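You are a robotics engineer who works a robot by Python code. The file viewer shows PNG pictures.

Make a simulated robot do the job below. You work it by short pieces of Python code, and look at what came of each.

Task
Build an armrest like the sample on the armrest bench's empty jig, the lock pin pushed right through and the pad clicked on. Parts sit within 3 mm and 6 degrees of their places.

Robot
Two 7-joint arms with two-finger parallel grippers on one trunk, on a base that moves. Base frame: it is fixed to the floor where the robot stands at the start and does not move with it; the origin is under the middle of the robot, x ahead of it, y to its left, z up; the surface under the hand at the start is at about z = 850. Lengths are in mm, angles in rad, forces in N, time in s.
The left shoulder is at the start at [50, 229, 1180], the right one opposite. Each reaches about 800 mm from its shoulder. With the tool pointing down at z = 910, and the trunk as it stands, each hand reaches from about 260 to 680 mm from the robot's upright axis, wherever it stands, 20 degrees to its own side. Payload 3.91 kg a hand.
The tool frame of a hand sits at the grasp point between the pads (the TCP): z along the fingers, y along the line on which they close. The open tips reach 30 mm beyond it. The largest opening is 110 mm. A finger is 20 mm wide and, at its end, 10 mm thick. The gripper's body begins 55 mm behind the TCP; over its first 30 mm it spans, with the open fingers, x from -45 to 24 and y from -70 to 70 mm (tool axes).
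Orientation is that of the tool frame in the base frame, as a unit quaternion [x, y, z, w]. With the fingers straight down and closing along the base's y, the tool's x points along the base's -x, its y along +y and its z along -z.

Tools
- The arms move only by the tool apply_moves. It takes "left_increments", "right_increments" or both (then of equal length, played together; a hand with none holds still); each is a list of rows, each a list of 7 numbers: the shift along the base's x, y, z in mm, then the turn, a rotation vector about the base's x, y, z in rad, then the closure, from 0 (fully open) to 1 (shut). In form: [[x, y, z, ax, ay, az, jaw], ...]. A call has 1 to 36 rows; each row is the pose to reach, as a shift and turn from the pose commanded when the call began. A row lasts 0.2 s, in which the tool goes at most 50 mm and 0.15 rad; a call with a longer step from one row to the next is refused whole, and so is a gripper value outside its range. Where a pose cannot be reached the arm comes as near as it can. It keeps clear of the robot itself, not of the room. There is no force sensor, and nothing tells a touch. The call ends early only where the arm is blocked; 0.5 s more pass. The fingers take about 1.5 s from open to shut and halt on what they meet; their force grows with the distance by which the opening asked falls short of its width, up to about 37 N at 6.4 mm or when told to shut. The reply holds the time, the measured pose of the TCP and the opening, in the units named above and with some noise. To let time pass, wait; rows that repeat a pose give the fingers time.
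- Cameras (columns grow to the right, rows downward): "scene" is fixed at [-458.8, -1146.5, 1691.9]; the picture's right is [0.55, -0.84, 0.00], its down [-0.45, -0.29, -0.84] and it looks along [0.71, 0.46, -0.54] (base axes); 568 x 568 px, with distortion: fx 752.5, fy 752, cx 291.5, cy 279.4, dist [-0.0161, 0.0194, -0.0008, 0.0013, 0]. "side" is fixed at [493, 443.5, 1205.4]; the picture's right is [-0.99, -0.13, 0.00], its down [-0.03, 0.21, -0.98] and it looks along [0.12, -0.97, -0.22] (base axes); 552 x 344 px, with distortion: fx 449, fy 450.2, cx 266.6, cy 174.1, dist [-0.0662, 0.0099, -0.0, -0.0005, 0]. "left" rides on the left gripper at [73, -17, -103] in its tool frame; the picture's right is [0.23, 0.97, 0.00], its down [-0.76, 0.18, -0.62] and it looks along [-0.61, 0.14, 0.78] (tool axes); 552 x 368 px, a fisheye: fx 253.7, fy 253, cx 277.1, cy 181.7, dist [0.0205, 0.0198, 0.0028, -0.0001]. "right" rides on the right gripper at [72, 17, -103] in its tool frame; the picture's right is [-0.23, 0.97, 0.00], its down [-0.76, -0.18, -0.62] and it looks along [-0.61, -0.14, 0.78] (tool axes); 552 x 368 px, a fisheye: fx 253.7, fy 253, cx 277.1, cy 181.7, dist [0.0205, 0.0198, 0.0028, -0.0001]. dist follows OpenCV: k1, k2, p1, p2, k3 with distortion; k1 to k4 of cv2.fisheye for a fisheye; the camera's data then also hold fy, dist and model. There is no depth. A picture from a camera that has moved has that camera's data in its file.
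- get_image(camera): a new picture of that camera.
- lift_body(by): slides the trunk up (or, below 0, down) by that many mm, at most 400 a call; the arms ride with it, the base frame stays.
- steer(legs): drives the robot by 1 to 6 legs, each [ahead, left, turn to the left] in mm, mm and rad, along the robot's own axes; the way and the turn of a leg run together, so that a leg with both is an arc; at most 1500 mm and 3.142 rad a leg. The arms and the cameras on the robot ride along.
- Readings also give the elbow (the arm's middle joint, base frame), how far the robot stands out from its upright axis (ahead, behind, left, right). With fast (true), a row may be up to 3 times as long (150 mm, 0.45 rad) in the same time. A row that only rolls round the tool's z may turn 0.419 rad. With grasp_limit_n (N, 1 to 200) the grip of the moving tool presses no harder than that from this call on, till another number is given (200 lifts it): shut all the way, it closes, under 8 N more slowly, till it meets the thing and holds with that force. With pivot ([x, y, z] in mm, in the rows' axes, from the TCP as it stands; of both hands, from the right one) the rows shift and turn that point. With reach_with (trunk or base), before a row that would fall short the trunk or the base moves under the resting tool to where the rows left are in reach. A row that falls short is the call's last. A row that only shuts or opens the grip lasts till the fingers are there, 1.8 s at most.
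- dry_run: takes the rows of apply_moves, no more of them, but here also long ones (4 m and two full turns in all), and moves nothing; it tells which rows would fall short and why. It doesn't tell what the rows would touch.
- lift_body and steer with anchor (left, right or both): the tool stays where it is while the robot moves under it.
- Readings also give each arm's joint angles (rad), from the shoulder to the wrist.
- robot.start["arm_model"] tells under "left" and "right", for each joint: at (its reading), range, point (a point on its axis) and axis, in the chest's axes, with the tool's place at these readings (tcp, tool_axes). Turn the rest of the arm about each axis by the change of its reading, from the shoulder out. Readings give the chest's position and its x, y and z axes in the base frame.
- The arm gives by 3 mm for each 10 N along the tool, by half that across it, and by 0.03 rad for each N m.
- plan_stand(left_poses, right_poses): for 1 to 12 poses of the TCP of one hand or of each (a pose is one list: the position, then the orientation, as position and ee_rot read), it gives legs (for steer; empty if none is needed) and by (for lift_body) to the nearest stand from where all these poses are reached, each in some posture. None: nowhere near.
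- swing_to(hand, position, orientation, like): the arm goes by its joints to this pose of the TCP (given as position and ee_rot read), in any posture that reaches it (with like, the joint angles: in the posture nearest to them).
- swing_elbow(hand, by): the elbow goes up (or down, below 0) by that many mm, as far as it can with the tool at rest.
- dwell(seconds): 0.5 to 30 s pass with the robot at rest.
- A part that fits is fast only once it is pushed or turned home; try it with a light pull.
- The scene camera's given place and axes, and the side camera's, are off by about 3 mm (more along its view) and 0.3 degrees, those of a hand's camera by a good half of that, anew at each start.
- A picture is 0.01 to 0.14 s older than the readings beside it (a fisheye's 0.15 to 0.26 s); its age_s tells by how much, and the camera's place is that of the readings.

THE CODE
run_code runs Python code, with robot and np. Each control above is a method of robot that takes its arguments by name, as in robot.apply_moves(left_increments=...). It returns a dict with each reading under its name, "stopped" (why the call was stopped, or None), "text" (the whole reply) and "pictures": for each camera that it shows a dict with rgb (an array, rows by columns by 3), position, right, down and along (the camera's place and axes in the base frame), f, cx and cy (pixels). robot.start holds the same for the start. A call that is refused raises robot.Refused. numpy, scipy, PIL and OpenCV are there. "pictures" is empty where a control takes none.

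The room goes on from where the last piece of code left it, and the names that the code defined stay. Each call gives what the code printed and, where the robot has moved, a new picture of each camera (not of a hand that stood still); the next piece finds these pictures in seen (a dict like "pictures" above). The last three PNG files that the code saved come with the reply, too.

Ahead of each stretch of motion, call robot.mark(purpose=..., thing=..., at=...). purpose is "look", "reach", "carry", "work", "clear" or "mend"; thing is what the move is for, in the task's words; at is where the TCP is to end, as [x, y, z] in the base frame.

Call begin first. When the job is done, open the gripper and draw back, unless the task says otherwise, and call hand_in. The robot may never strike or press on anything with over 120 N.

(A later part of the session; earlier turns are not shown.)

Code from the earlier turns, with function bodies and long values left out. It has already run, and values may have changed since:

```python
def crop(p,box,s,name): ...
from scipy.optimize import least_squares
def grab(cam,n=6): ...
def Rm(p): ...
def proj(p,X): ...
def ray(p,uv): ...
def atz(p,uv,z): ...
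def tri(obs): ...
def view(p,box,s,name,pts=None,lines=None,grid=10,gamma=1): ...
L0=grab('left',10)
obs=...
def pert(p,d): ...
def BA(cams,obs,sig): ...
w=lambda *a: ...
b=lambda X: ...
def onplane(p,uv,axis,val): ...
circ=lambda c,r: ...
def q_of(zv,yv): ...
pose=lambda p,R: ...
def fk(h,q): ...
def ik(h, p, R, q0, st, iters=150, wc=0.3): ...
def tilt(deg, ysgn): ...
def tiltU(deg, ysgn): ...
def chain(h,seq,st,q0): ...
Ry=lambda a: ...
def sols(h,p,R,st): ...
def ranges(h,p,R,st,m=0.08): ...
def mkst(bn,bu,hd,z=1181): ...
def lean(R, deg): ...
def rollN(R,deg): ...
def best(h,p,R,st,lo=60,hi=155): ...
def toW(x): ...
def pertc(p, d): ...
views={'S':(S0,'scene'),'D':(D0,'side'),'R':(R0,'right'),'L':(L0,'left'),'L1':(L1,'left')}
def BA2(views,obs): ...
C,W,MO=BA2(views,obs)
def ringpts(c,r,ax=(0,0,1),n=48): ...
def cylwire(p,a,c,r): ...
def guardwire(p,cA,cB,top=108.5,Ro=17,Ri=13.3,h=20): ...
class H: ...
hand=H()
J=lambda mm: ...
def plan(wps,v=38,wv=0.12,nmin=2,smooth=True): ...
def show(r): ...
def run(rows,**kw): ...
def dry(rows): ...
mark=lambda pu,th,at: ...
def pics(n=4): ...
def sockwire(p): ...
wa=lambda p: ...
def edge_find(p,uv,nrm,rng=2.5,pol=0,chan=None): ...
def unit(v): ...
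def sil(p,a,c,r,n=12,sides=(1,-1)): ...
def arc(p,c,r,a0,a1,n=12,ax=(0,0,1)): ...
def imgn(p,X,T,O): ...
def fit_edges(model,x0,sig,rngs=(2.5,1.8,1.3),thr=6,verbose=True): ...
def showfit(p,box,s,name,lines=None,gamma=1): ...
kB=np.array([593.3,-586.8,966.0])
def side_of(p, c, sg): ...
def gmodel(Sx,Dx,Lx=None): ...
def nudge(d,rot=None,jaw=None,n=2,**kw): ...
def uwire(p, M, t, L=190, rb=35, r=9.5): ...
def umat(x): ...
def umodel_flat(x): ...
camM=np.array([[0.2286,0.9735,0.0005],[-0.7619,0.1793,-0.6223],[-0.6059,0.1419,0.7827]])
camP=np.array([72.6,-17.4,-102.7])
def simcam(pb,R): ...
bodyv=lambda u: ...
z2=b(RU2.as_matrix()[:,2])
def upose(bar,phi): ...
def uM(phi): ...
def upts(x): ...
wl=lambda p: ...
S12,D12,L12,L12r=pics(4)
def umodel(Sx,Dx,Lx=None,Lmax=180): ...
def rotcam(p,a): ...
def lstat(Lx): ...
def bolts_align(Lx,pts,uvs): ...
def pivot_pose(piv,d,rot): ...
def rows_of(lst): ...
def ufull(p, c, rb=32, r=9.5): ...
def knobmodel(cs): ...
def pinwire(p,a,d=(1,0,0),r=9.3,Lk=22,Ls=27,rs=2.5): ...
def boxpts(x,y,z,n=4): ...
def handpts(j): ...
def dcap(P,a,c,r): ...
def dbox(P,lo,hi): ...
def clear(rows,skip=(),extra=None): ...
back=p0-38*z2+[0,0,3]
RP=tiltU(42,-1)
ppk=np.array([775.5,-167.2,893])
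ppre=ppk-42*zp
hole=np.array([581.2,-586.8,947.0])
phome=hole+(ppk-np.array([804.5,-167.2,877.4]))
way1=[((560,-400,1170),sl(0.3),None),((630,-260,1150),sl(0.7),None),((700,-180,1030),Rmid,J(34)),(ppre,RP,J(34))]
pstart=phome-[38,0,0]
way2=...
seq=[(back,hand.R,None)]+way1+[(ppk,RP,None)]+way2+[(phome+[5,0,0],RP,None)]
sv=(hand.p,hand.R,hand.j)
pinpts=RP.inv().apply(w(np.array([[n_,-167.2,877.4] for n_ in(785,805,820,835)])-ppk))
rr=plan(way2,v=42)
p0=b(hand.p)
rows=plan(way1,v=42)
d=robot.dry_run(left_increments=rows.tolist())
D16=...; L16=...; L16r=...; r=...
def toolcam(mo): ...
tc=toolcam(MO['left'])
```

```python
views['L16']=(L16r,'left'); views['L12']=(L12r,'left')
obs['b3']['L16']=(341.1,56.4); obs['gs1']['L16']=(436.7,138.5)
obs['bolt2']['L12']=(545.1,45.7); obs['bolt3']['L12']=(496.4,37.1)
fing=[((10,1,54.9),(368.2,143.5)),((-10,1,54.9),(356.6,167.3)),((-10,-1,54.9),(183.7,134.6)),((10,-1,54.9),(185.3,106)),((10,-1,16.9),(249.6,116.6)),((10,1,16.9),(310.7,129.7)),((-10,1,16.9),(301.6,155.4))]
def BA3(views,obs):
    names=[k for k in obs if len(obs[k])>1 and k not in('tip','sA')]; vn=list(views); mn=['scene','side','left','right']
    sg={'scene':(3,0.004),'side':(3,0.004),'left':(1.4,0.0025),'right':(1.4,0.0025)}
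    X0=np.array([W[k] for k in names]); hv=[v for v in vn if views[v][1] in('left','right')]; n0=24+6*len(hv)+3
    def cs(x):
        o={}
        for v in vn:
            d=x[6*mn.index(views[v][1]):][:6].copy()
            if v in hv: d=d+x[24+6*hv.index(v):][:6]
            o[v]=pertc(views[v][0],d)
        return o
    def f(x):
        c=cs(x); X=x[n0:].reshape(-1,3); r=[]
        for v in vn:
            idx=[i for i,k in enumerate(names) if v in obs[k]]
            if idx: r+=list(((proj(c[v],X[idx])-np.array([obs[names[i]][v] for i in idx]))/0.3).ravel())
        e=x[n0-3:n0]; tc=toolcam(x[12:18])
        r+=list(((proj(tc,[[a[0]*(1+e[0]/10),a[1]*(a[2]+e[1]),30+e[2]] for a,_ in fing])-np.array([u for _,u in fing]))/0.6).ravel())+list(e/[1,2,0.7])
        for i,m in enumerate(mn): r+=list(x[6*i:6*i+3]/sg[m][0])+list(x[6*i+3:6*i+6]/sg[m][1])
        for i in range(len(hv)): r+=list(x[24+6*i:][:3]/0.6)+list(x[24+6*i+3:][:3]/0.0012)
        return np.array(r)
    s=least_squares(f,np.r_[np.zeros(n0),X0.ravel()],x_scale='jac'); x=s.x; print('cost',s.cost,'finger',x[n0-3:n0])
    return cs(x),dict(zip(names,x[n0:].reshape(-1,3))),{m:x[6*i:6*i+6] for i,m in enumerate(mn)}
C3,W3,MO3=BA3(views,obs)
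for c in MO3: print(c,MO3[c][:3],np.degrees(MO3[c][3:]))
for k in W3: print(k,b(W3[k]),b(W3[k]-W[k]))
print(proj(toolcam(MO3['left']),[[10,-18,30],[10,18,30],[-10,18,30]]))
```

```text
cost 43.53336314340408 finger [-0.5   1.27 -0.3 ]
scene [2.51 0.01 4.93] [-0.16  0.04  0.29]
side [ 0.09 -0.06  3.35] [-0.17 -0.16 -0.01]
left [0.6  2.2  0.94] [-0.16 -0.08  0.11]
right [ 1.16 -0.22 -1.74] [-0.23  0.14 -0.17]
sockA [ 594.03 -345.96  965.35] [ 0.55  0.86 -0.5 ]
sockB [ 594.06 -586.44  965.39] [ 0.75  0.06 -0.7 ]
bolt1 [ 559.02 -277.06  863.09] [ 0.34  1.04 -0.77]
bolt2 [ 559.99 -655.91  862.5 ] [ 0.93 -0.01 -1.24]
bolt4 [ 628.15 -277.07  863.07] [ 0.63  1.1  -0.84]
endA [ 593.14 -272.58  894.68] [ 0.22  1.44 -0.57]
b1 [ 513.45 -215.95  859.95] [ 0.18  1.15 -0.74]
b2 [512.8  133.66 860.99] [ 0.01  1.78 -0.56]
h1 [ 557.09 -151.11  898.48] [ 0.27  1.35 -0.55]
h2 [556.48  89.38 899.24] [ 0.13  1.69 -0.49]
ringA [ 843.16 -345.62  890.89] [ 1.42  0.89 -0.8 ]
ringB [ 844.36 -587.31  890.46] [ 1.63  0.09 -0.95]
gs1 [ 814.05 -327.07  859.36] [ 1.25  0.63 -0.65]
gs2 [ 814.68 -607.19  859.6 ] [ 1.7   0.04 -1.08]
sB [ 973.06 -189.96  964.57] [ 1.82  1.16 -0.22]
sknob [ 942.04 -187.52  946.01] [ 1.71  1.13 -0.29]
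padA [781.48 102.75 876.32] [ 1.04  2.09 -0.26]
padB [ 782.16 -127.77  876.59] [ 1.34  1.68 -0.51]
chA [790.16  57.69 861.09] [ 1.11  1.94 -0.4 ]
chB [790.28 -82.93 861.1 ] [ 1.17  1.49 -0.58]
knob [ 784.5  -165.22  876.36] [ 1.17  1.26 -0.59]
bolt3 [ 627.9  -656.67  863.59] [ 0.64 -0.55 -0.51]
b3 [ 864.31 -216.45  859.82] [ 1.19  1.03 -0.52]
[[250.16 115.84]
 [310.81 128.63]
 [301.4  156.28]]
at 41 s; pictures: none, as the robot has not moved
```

```python
L16b=pertc(L16r,MO3['left'])
print('knob centre',onplane(L16b,(275.3,108.5),2,877),'rear',onplane(L16b,(272.3,122.5),2,877),'tip',onplane(L16b,(285,60.5),2,877),'tcp',b(r['left_position']))
ppk=np.array([775.0,-166.3,893.0]); mark('reach','lock pin',ppk)
rows=plan([(ppk,None,J(30))],v=18); rows=np.r_[rows,[np.r_[rows[-1,:6],1.0]]]
r=run(rows)
S17,D17,L17,L17r=pics(3)
view(L17,(225,50,345,200),7,'a.png',grid=20)
view(D17,(225,190,305,250),12,'b.png',grid=0)
```

```text
knob centre [ 793.97 -166.71  877.  ] rear [ 783.28 -166.41  877.  ] tip [ 834.33 -167.23  877.  ] tcp [ 748.11 -167.89  923.9 ]
t 42.2 stopped None | tcp [ 775.44 -168.15  891.4 ] cmd [ 775.  -166.3  893. ] err [ 0.44 -1.85 -1.6 ] roterr(deg) [ 0.1   0.14 -0.02] open 16.3
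   q [1.655, 1.26, -2.169, 1.997, -2.627, 0.958, 1.63] elbow [ 529.19   68.93 1176.1 ] chest z 1177.9
at 42 s; pictures: scene, left, side, a.png, b.png
```

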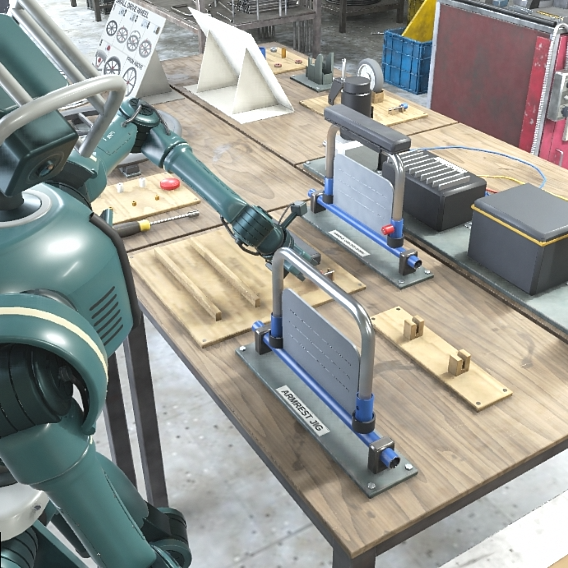

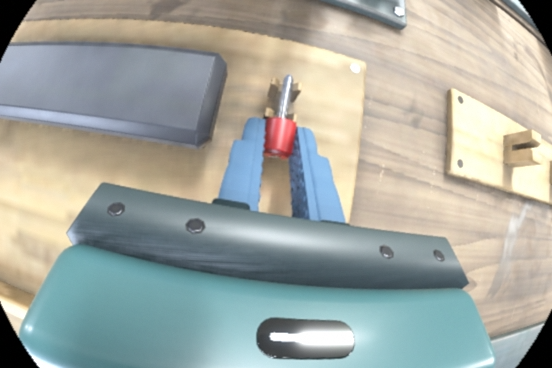

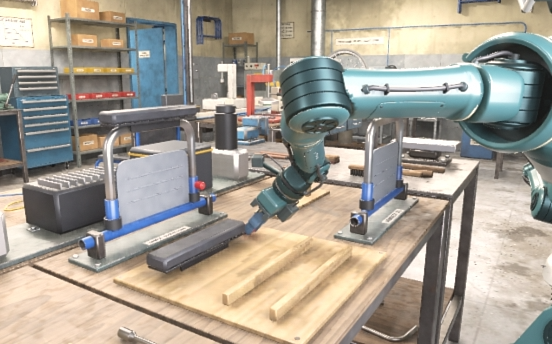

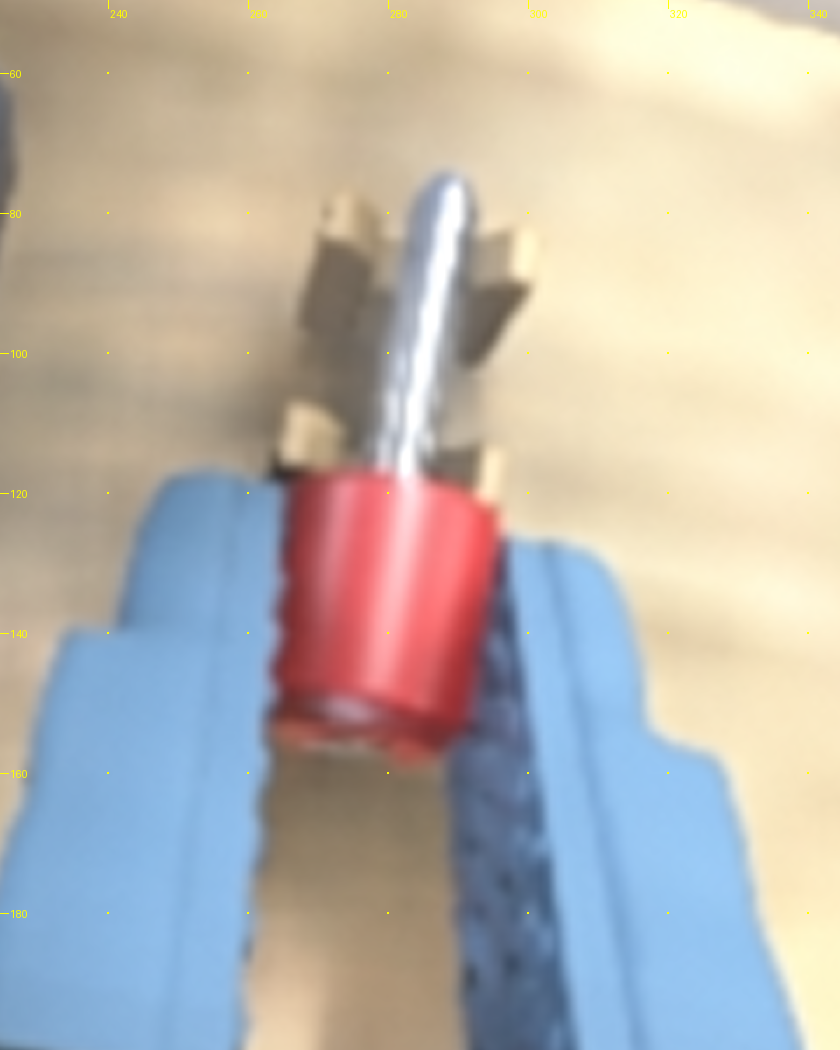

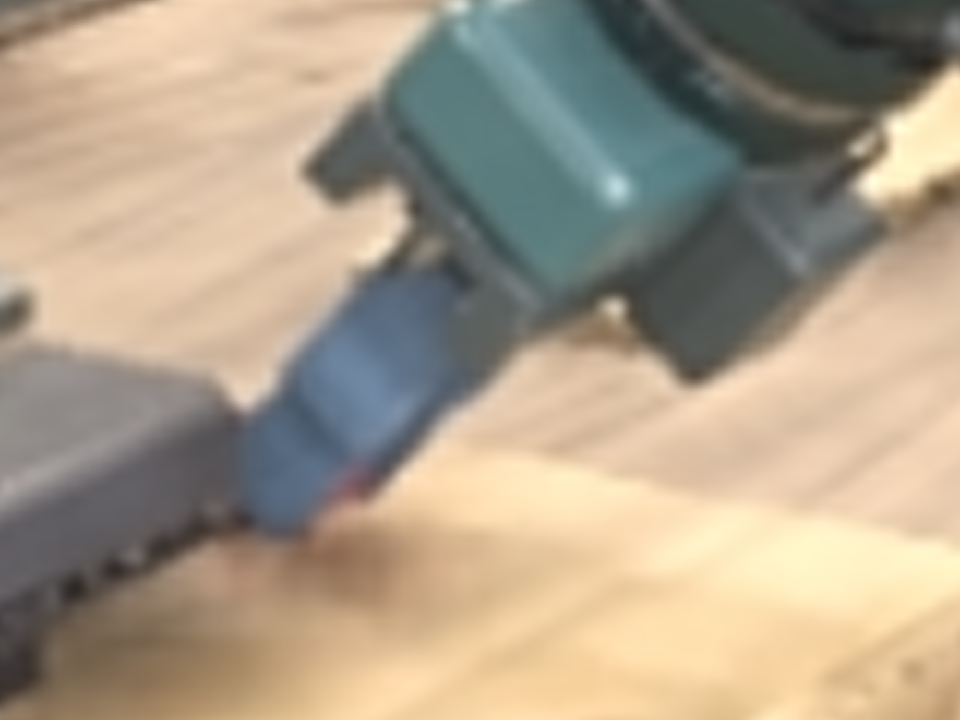

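```python
pstart=np.array([514.,-586.8,962.3])
way2=[(ppk+[-2,0,35],RP,None),((700,-230,1095),tiltU(22,-1),None),((598,-410,1182),tiltU(12,-1),None),((497,-545,1138),tiltU(22,-1),None),((495,-584,1005),tiltU(40,-1),None),(pstart,RP,None)]
rows=plan(way2,v=42); clear(rows,extra=pinpts); d=robot.dry_run(left_increments=rows.tolist()); print(d['text'])
if 'every row' in d['text']:
    mark('carry','lock pin',pstart); r=run(rows); show(robot.dwell(seconds=0.5))
    S18,D18,L18,L18r=pics(4)
    pw_=lambda p: pinwire(p,hole-[8+51,0,0],r=8.7,Lk=20.5,Ls=30.5,rs=2.7)+[ringpts(hole,3,(1,0,0))]+cylwire(p,kB,kB-[0,0,38],12.1)
    L18=pertc(L18r,MO3['left'])
    view(L18,(235,10,345,170),6.5,'a.png',lines=pw_(L18),grid=0)
    view(S18,(305,380,385,445),13,'b.png',lines=pw_(S18),grid=0)
    view(D18,(385,150,440,190),20,'c.png',lines=pw_(D18),grid=0)
```

```text
clearances {'table': (15.3, 0), 'pad': (20.6, 0), 'legA': (53.2, 9), 'bar': (24.5, 13), 'legB': (7.5, 20), 'panel': (22.2, 20), 'rail': (29.7, 20)}
every row is in reach
t 46.9 stopped None | tcp [ 512.85 -587.79  961.9 ] cmd [ 514.  -586.8  962.3] err [-1.15 -0.99 -0.4 ] roterr(deg) [-0.12 -0.13  0.37] open 16.3
   q [1.824, -0.307, -1.998, 1.655, -1.894, 1.571, 2.393] elbow [ 533.92 -370.19 1245.7 ] chest z 1182.2
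t 47.4 stopped None | tcp [ 512.49 -587.74  962.4 ] cmd [ 514.  -586.8  962.3] err [-1.51 -0.94  0.1 ] roterr(deg) [-0.02 -0.1   0.41] open 16.3
   q [1.826, -0.307, -1.998, 1.655, -1.892, 1.571, 2.393] elbow [ 535.61 -370.28 1249.8 ] chest z 1182.2
at 47 s; pictures: scene, left, side, a.png, b.png, c.png
```

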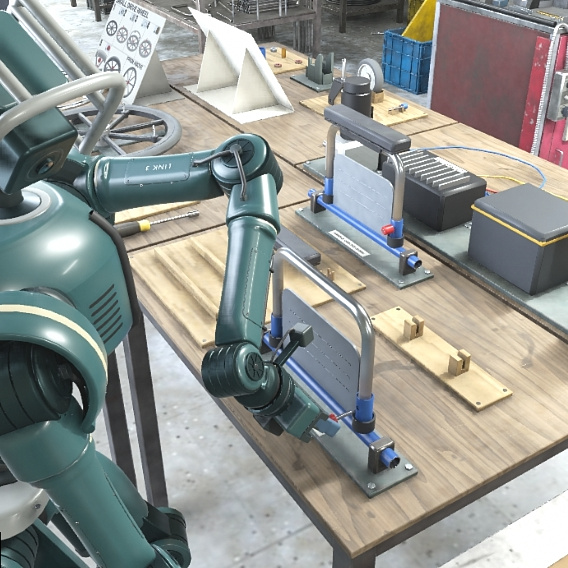

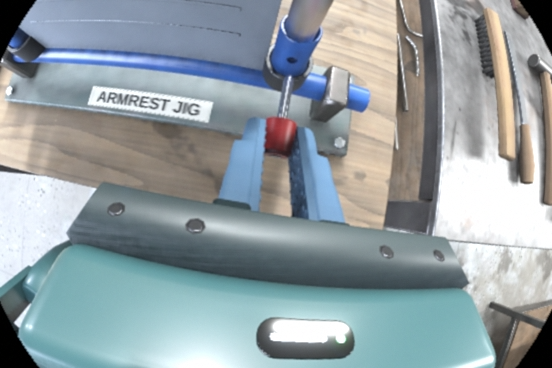

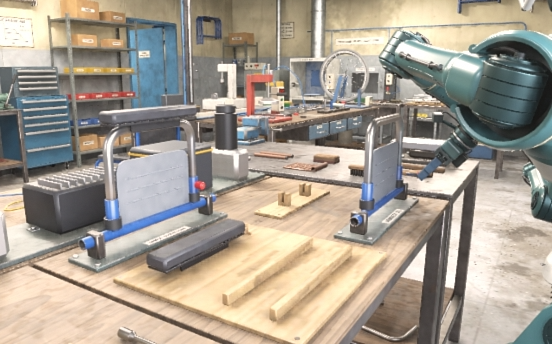

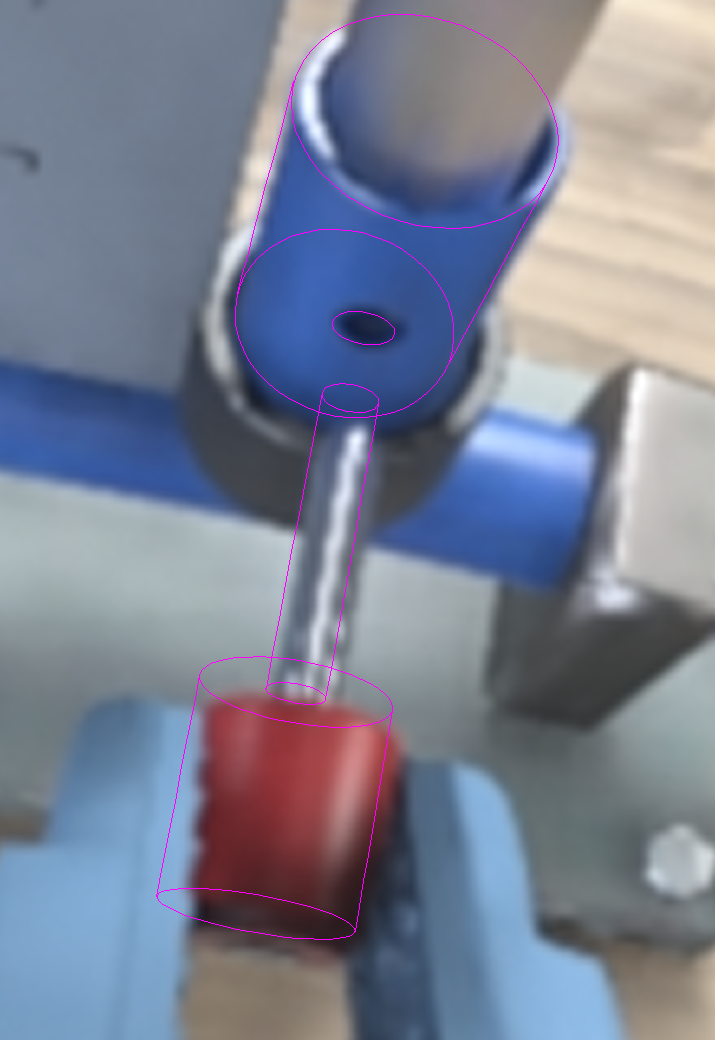

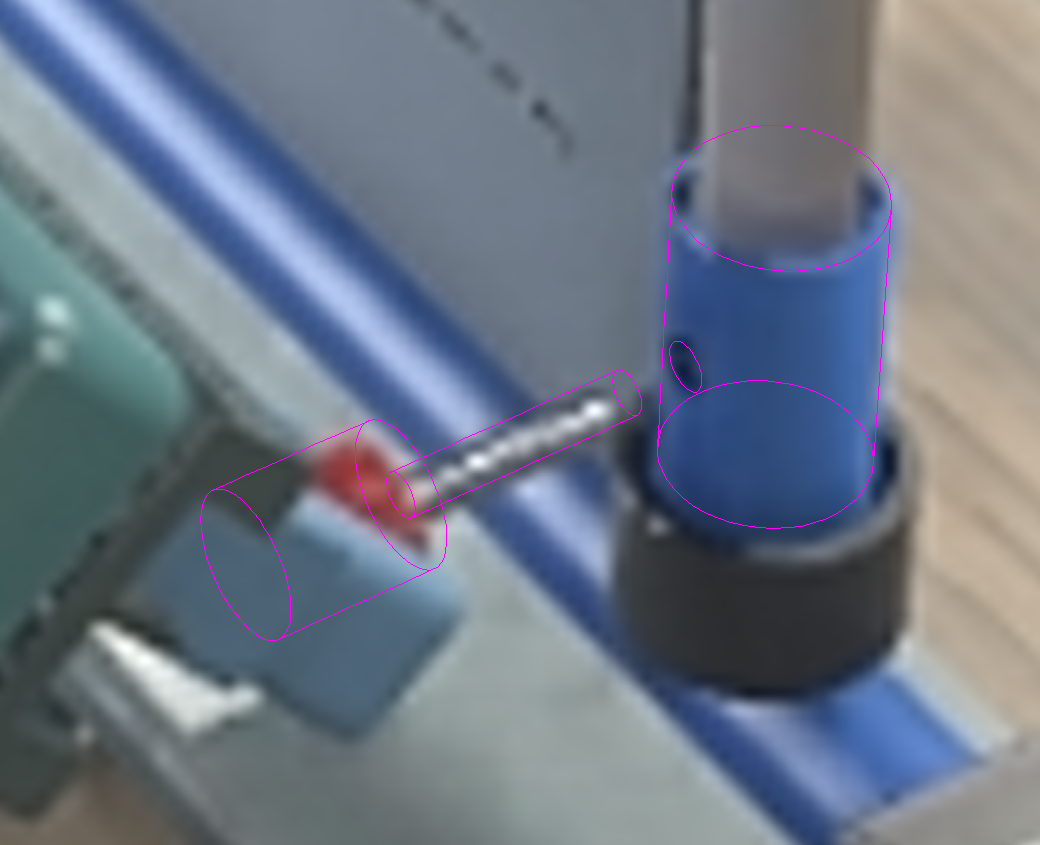

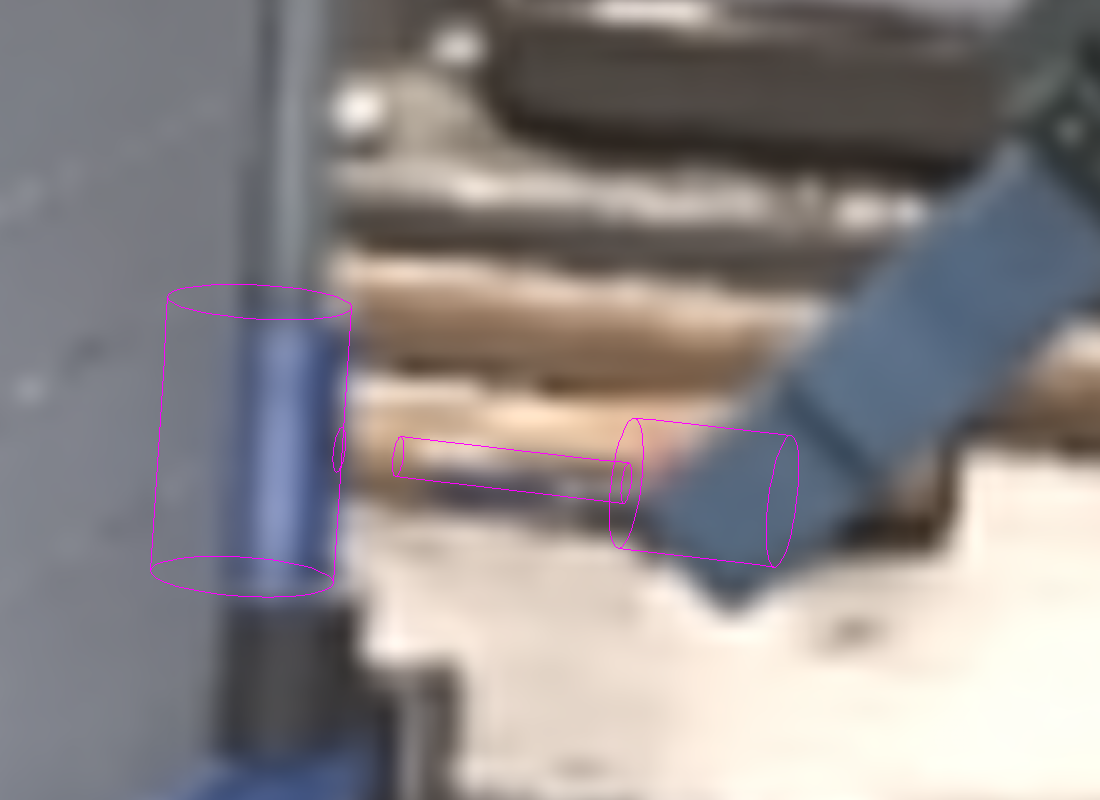

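```python
def diffpic(p,p0,g=2.0,box=None):
    a=p['rgb'].astype(np.float32); c=p0['rgb'].astype(np.float32)
    x0,y0,x1,y1=box; k=np.median(a[y0:y1,x0:x1].reshape(-1,3)/np.maximum(c[y0:y1,x0:x1].reshape(-1,3),1),0)
    q=dict(p); q['rgb']=128+g*(a-c*k); return q
axl=lambda: [w(np.linspace(hole-[60,0,0],hole,8))]
view(diffpic(D18,D16,1.2,(385,150,440,190)),(395,160,430,185),30,'c.png',lines=axl(),grid=0)
view(D16,(395,160,430,185),30,'a.png',lines=axl(),grid=0)
view(S18,(328,398,366,426),28,'b.png',lines=axl(),grid=0)
print(np.round(D18['rgb'][168:179,403:419].mean(2)).astype(int)); print(np.round(D16['rgb'][168:179,403:419].mean(2)).astype(int))
print(proj(D18,w(np.linspace(hole-[40,0,0],hole,5))))
```

```text
[[130 116  84  85  92  94  85  93 101  98 100 101 101  99  99  98]
 [214 213 205 202 199 186 142 140 133  90  89  96  98 101 106 108]
 [182 182 175 173 179 188 203 219 223 212 200 188 181 182 180 179]
 [184 181 173 176 176 184 195 204 207 206 204 200 193 192 180 183]
 [151 155 166 204 205 212 190 168 165 169 173 179 181 183 172 159]
 [118 120 120 127 129 141 144 132 120 124 119 115 120 131 145 126]
 [105 102 100  88  76  77  84  85  86 102 135 122 128 132 123 114]
 [164 141 125 125 114 106 108 106 102 104 105  85  80  82  93 106]
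 [186 184 190 193 198 199 187 178 152 133 130 104  93  86  80  97]
 [202 198 187 183 197 207 206 204 197 197 206 201 196 164 104 104]
 [208 221 213 205 204 208 206 202 202 209 210 208 208 197 175 172]]
[[132 119  84  83  89  91  82  91 100  97  99  99  99  98  99  97]
 [216 214 206 202 196 182 141 142 131  89  89  96  97 100 105 106]
 [180 182 177 177 178 186 205 222 221 212 199 190 182 182 179 175]
 [182 180 175 175 171 176 190 205 206 207 206 202 195 192 189 184]
 [156 159 161 162 158 156 162 168 171 171 174 179 180 180 191 198]
 [129 131 134 137 136 136 137 135 134 133 134 136 136 135 140 139]
 [112 109 114 122 126 125 128 126 125 124 123 122 121 123 125 124]
 [163 138 120 120 111 103 106 108 102 104 113 114 116 119 121 122]
 [184 181 187 189 193 191 178 170 147 129 126 104  97  98  99 106]
 [199 196 185 181 195 205 203 202 196 196 204 201 193 179 170 155]
 [206 219 212 203 202 206 205 201 201 208 209 206 202 200 200 198]]
[[416.41 173.75]
 [412.63 173.31]
 [408.89 172.88]
 [405.17 172.45]
 [401.49 172.02]]
at 47 s; pictures: c.png, a.png, b.png
```

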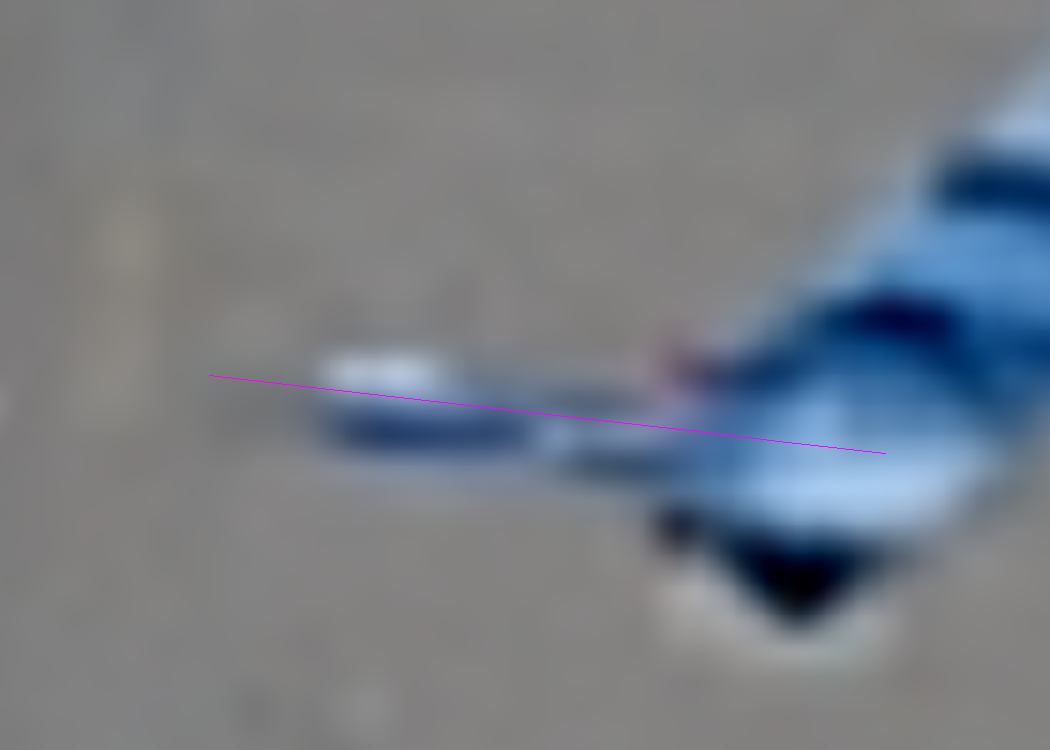

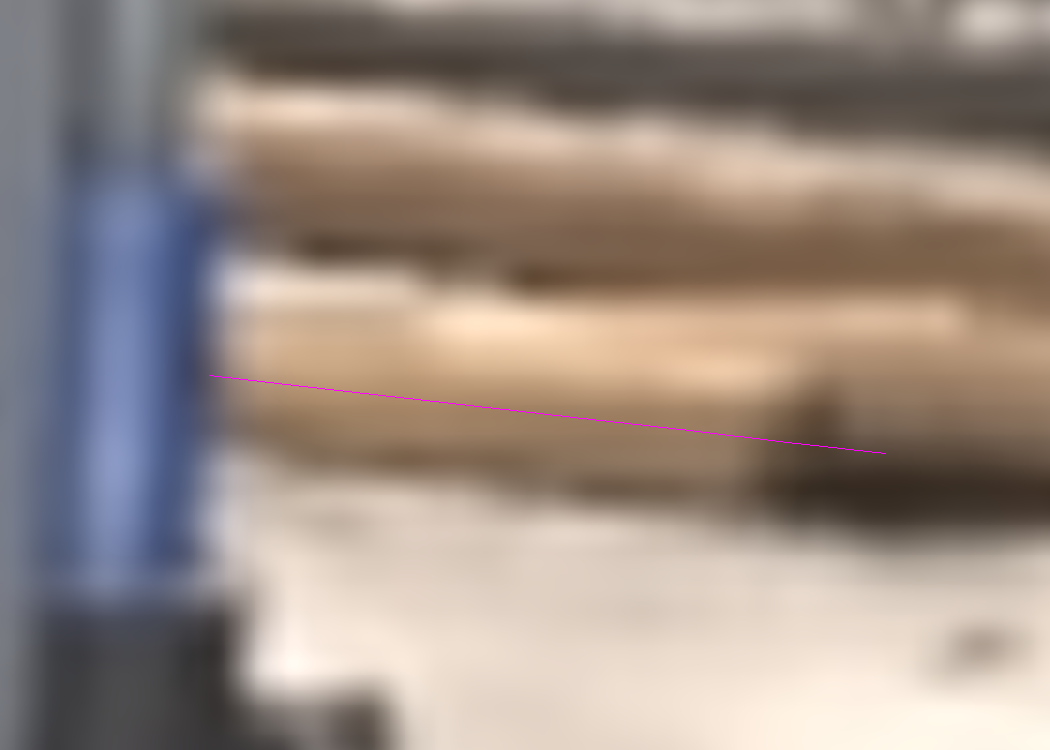

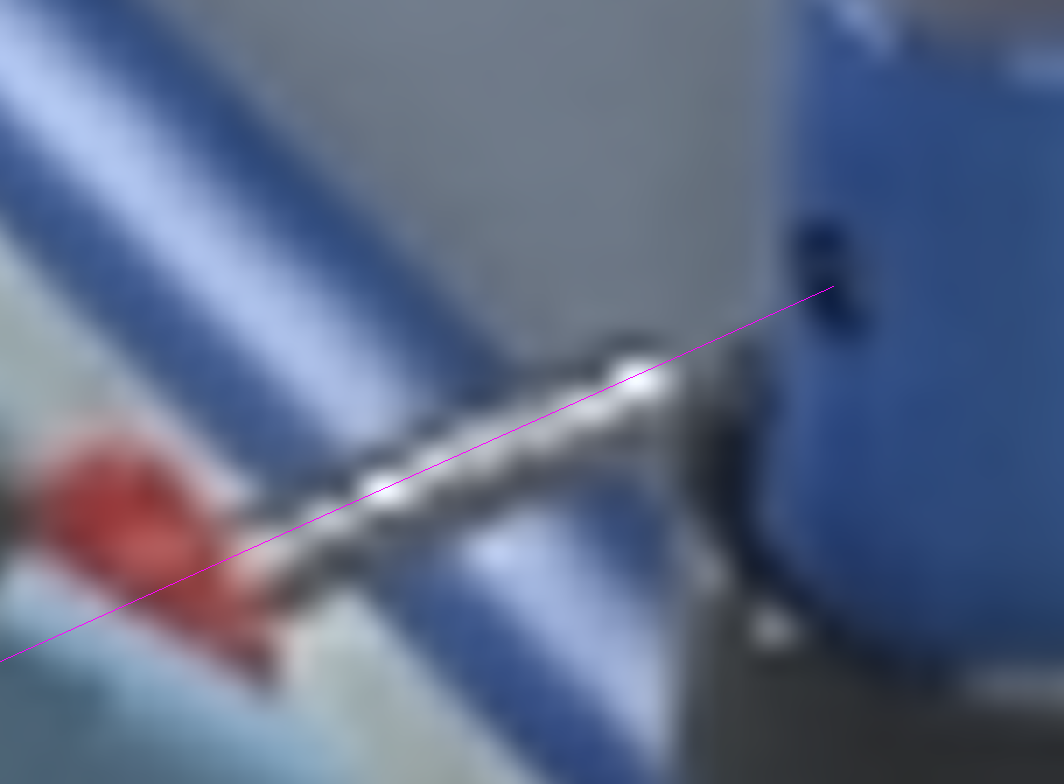

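```python
tipb=np.array([571.,-587.2,946.])
a1=pivot_pose(tipb,[4,0.4,0.9],[0,0,-0.4]); lst=[a1]+[(a1[0]+[d_,0,0],a1[1],None) for d_ in(5,9,13)]
mark('work','lock pin',lst[-1][0]); r=run(rows_of(lst)); show(robot.dwell(seconds=0.5))
S19,D19,L19,L19r=pics(3)
view(L19,(235,10,345,170),6.5,'a.png',grid=0)
view(S19,(328,390,380,430),20,'b.png',lines=axl(),grid=0)
```

```text
t 48.5 stopped None | tcp [ 528.58 -587.02  963.  ] cmd [ 531.  -586.   963.2] err [-2.43 -1.02 -0.2 ] roterr(deg) [-0.18  0.08  0.15] open 16.3
   q [1.827, -0.276, -2.011, 1.644, -1.906, 1.543, 2.351] elbow [ 540.54 -357.1  1244.9 ] chest z 1182.2
t 49.0 stopped None | tcp [ 528.62 -587.12  962.9 ] cmd [ 531.  -586.   963.2] err [-2.39 -1.11 -0.3 ] roterr(deg) [-0.11  0.09  0.3 ] open 16.3
   q [1.827, -0.276, -2.011, 1.644, -1.906, 1.543, 2.351] elbow [ 540.54 -357.1  1244.9 ] chest z 1182.2
at 49 s; pictures: scene, left, side, a.png, b.png
```

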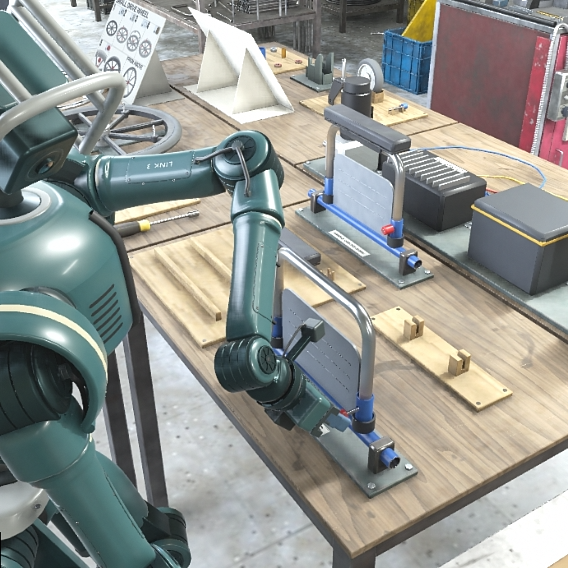

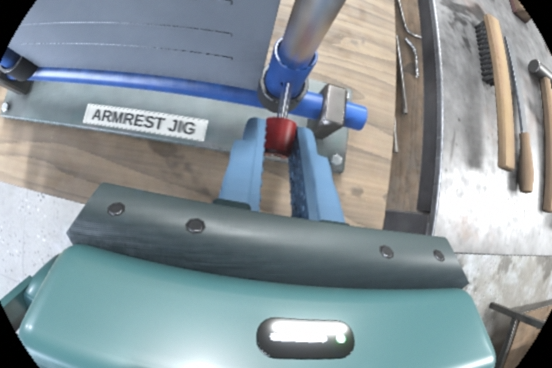

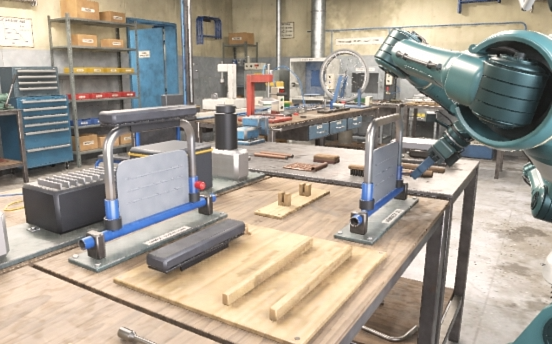

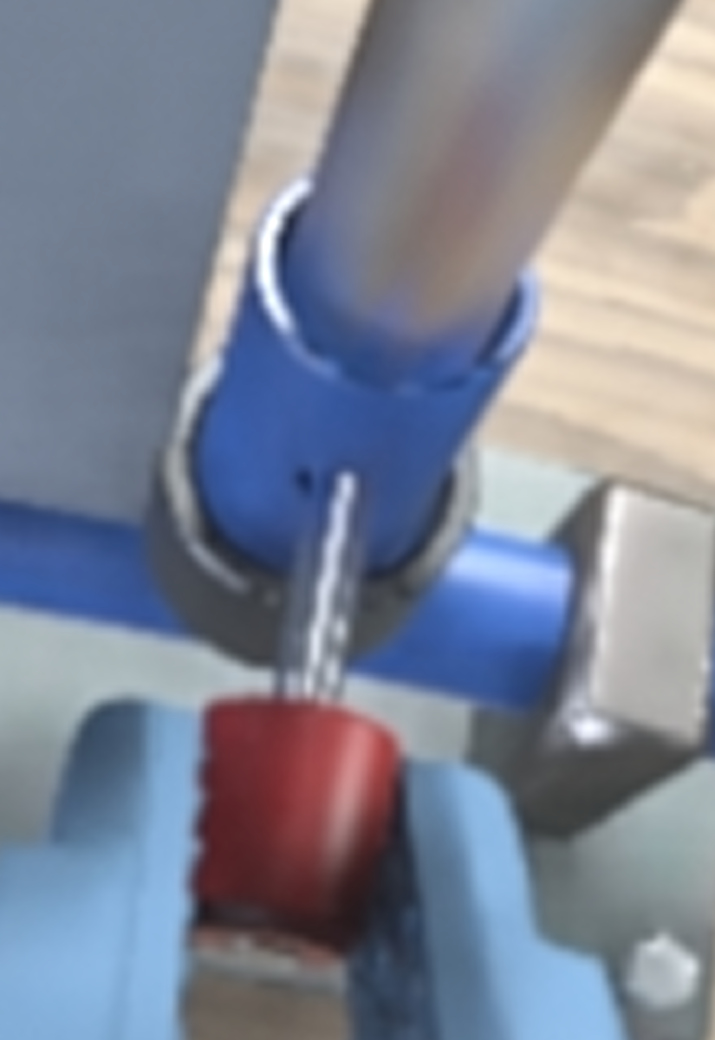

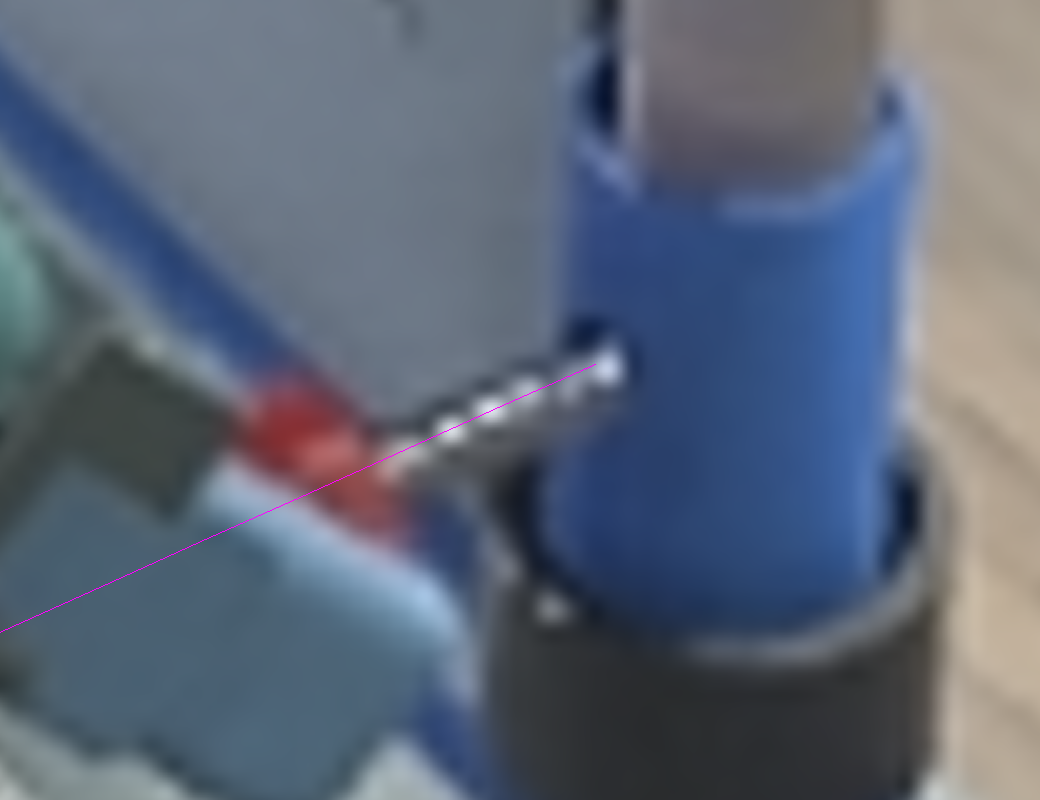

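```python
p0=b(hand.p); lst=[(p0+[d_,0.6,0.2],None,None) for d_ in(2.5,6,9.5,13)]
mark('work','lock pin',p0+[27,0.6,0.2]); r=run(rows_of(lst))
lag=b(np.array(r['left_position'])-hand.p)[0]
if lag>-5 and not r['stopped']:
    r=run(rows_of([(p0+[d_,0.6,0.2],None,None) for d_ in(17,21,24,26.5)]))
show(robot.dwell(seconds=0.5))
S20,D20,L20,L20r=pics(3)
view(L20,(235,30,345,190),6.5,'a.png',grid=0)
view(S20,(328,385,390,430),17,'b.png',lines=axl(),grid=0)
```

```text
t 50.2 stopped None | tcp [ 542.72 -585.45  964.9 ] cmd [ 544.  -585.4  963.4] err [-1.29 -0.05  1.5 ] roterr(deg) [-0.07  0.1   0.19] open 16.3
   q [1.829, -0.25, -2.019, 1.642, -1.918, 1.524, 2.327] elbow [ 546.84 -355.96 1250.7 ] chest z 1182.2
t 51.2 stopped None | tcp [ 556.03 -584.69  962.9 ] cmd [ 557.5 -585.4  963.4] err [-1.47  0.71 -0.5 ] roterr(deg) [-0.18  0.3   0.03] open 16.3
   q [1.827, -0.23, -2.026, 1.627, -1.925, 1.504, 2.3] elbow [ 550.45 -350.43 1249.3 ] chest z 1182.2
t 51.7 stopped None | tcp [ 556.03 -584.69  962.9 ] cmd [ 557.5 -585.4  963.4] err [-1.47  0.71 -0.5 ] roterr(deg) [-0.18  0.3   0.03] open 16.3
   q [1.827, -0.23, -2.026, 1.627, -1.923, 1.506, 2.299] elbow [ 550.45 -350.43 1249.3 ] chest z 1182.2
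at 52 s; pictures: scene, left, side, a.png, b.png
```

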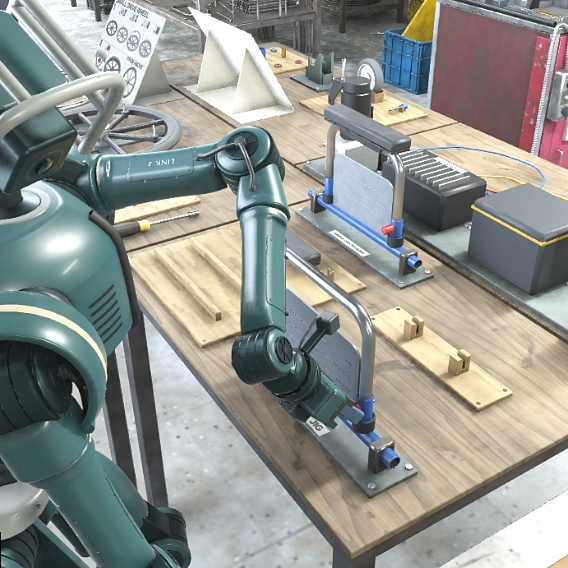

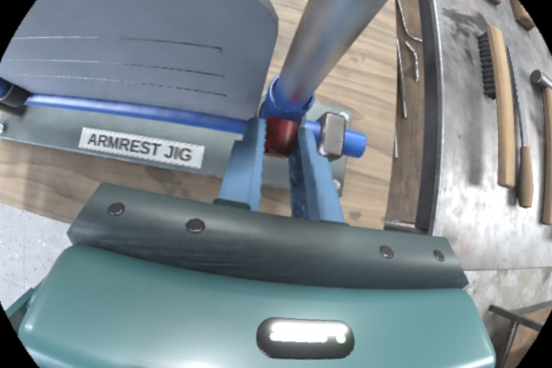

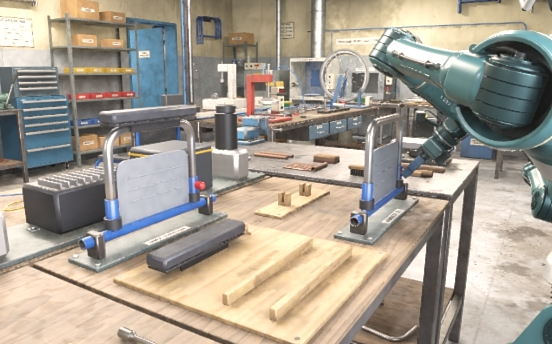

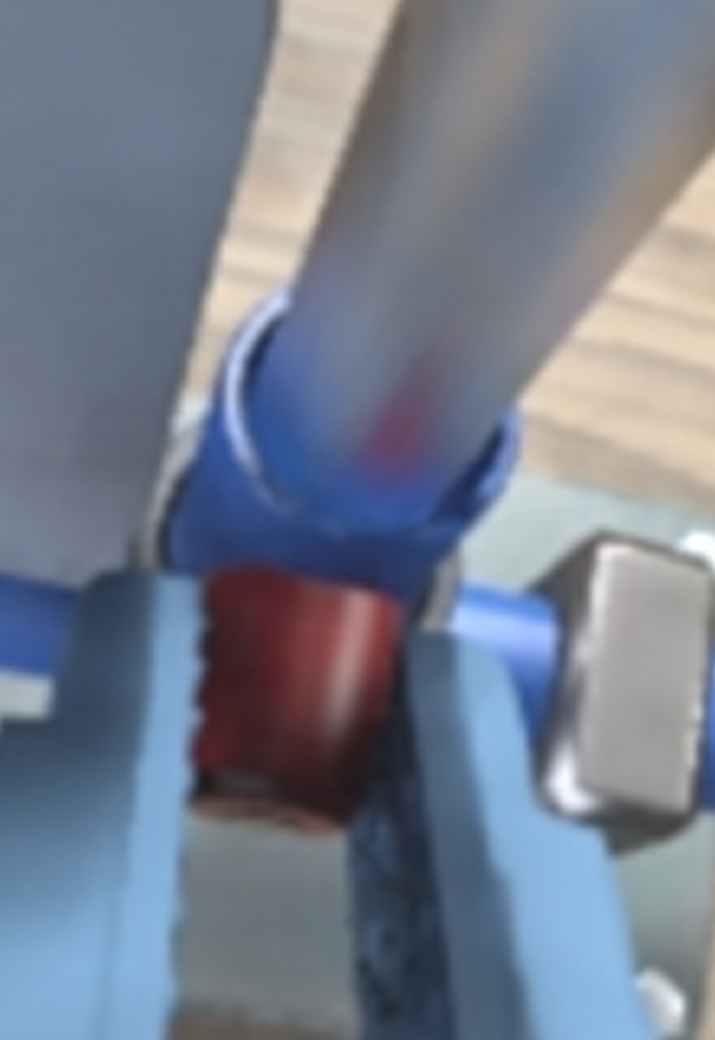

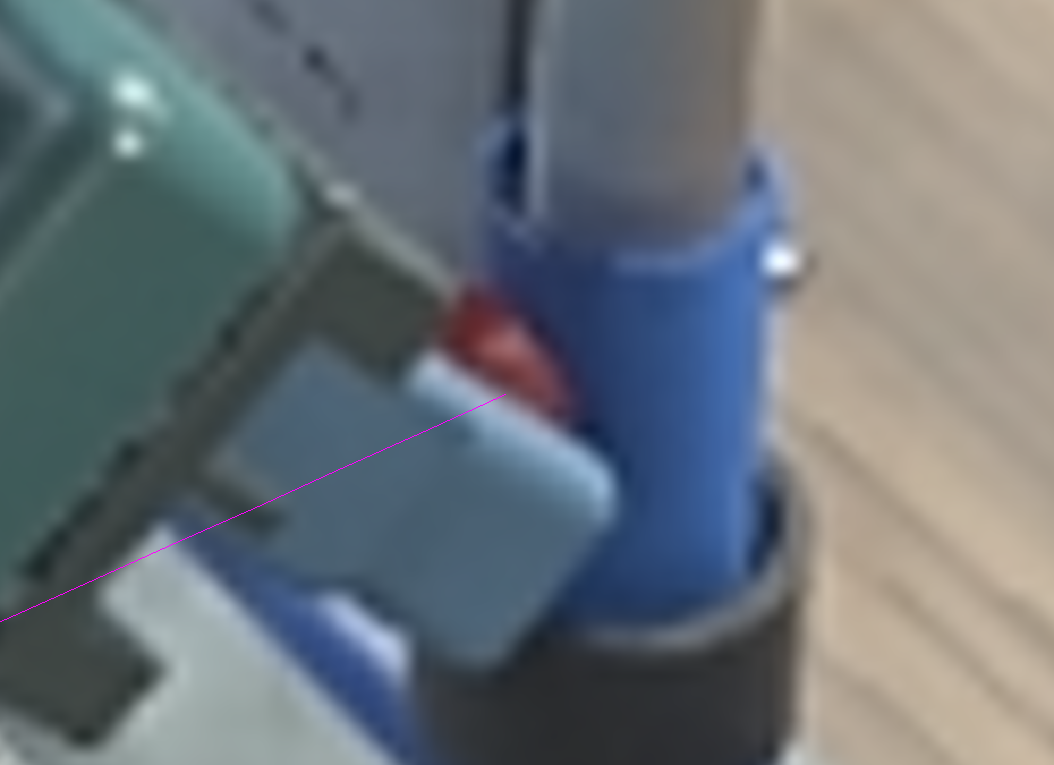

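```python
p0=b(hand.p); mark('work','lock pin',p0+[3,0,0])
r=run(rows_of([(p0+[1.5,0,0],None,None),(p0+[3,0,0],None,None),(p0+[3,0,0],None,None)]))
S21,D21,L21,L21r=pics(3)
view(L21,(235,60,345,190),6.5,'a.png',grid=0)
view(S21,(328,385,390,430),17,'b.png',lines=axl(),grid=0)
```

```text
t 52.4 stopped None | tcp [ 556.03 -584.69  963.  ] cmd [ 560.5 -585.4  963.4] err [-4.47  0.71 -0.4 ] roterr(deg) [-0.06  0.43 -0.04] open 16.3
   q [1.826, -0.227, -2.026, 1.625, -1.922, 1.501, 2.293] elbow [ 550.1  -348.94 1246.8 ] chest z 1181.2
at 52 s; pictures: scene, side, a.png, b.png
```

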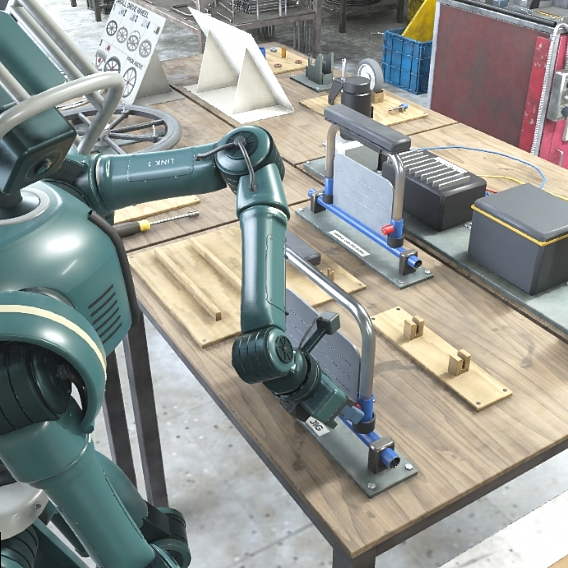

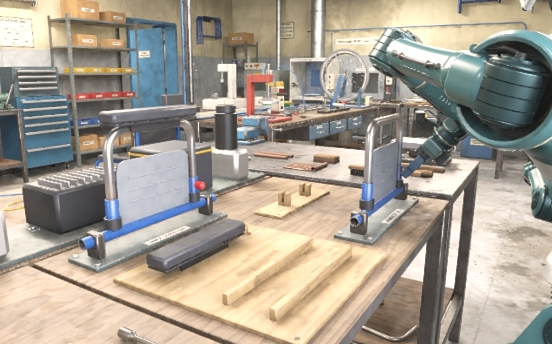

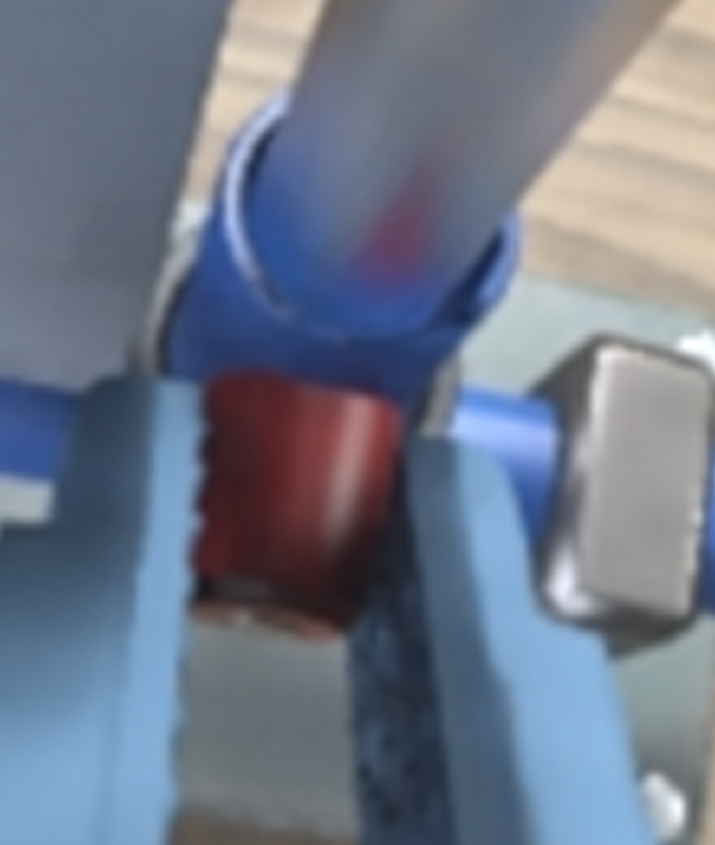

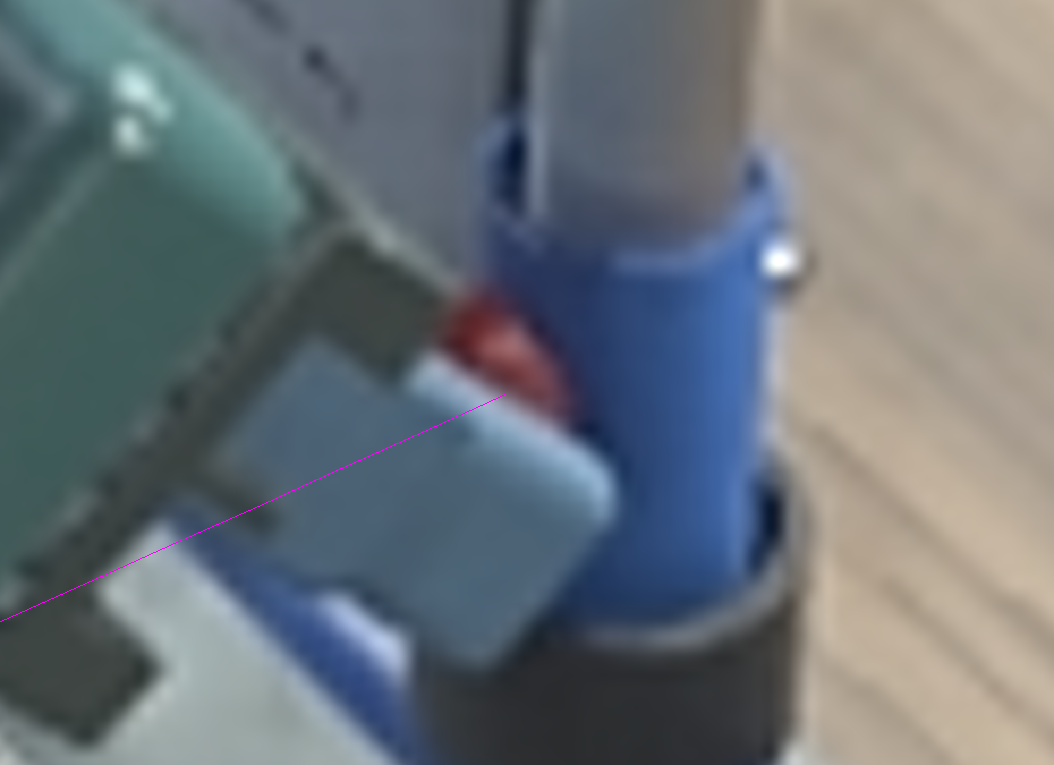

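```python
p0=b(hand.p); mark('work','lock pin',p0+[-5.3,0,0])
r=run(rows_of([(p0+[-3,0,0],None,None),(p0+[-5.3,0,0],None,None),(p0+[-5.3,0,0],None,None)]))
S22,D22,L22,L22r=pics(3)
view(L22,(235,60,345,190),6.5,'a.png',grid=0)
view(S22,(328,385,390,430),17,'b.png',lines=axl(),grid=0)
```

```text
t 53.1 stopped None | tcp [ 555.94 -584.74  962.8 ] cmd [ 555.2 -585.4  963.4] err [ 0.73  0.67 -0.6 ] roterr(deg) [-0.09 -0.01  0.31] open 16.3
   q [1.827, -0.232, -2.026, 1.628, -1.927, 1.508, 2.304] elbow [ 550.14 -349.03 1247.7 ] chest z 1180.3
at 53 s; pictures: scene, side, a.png, b.png
```

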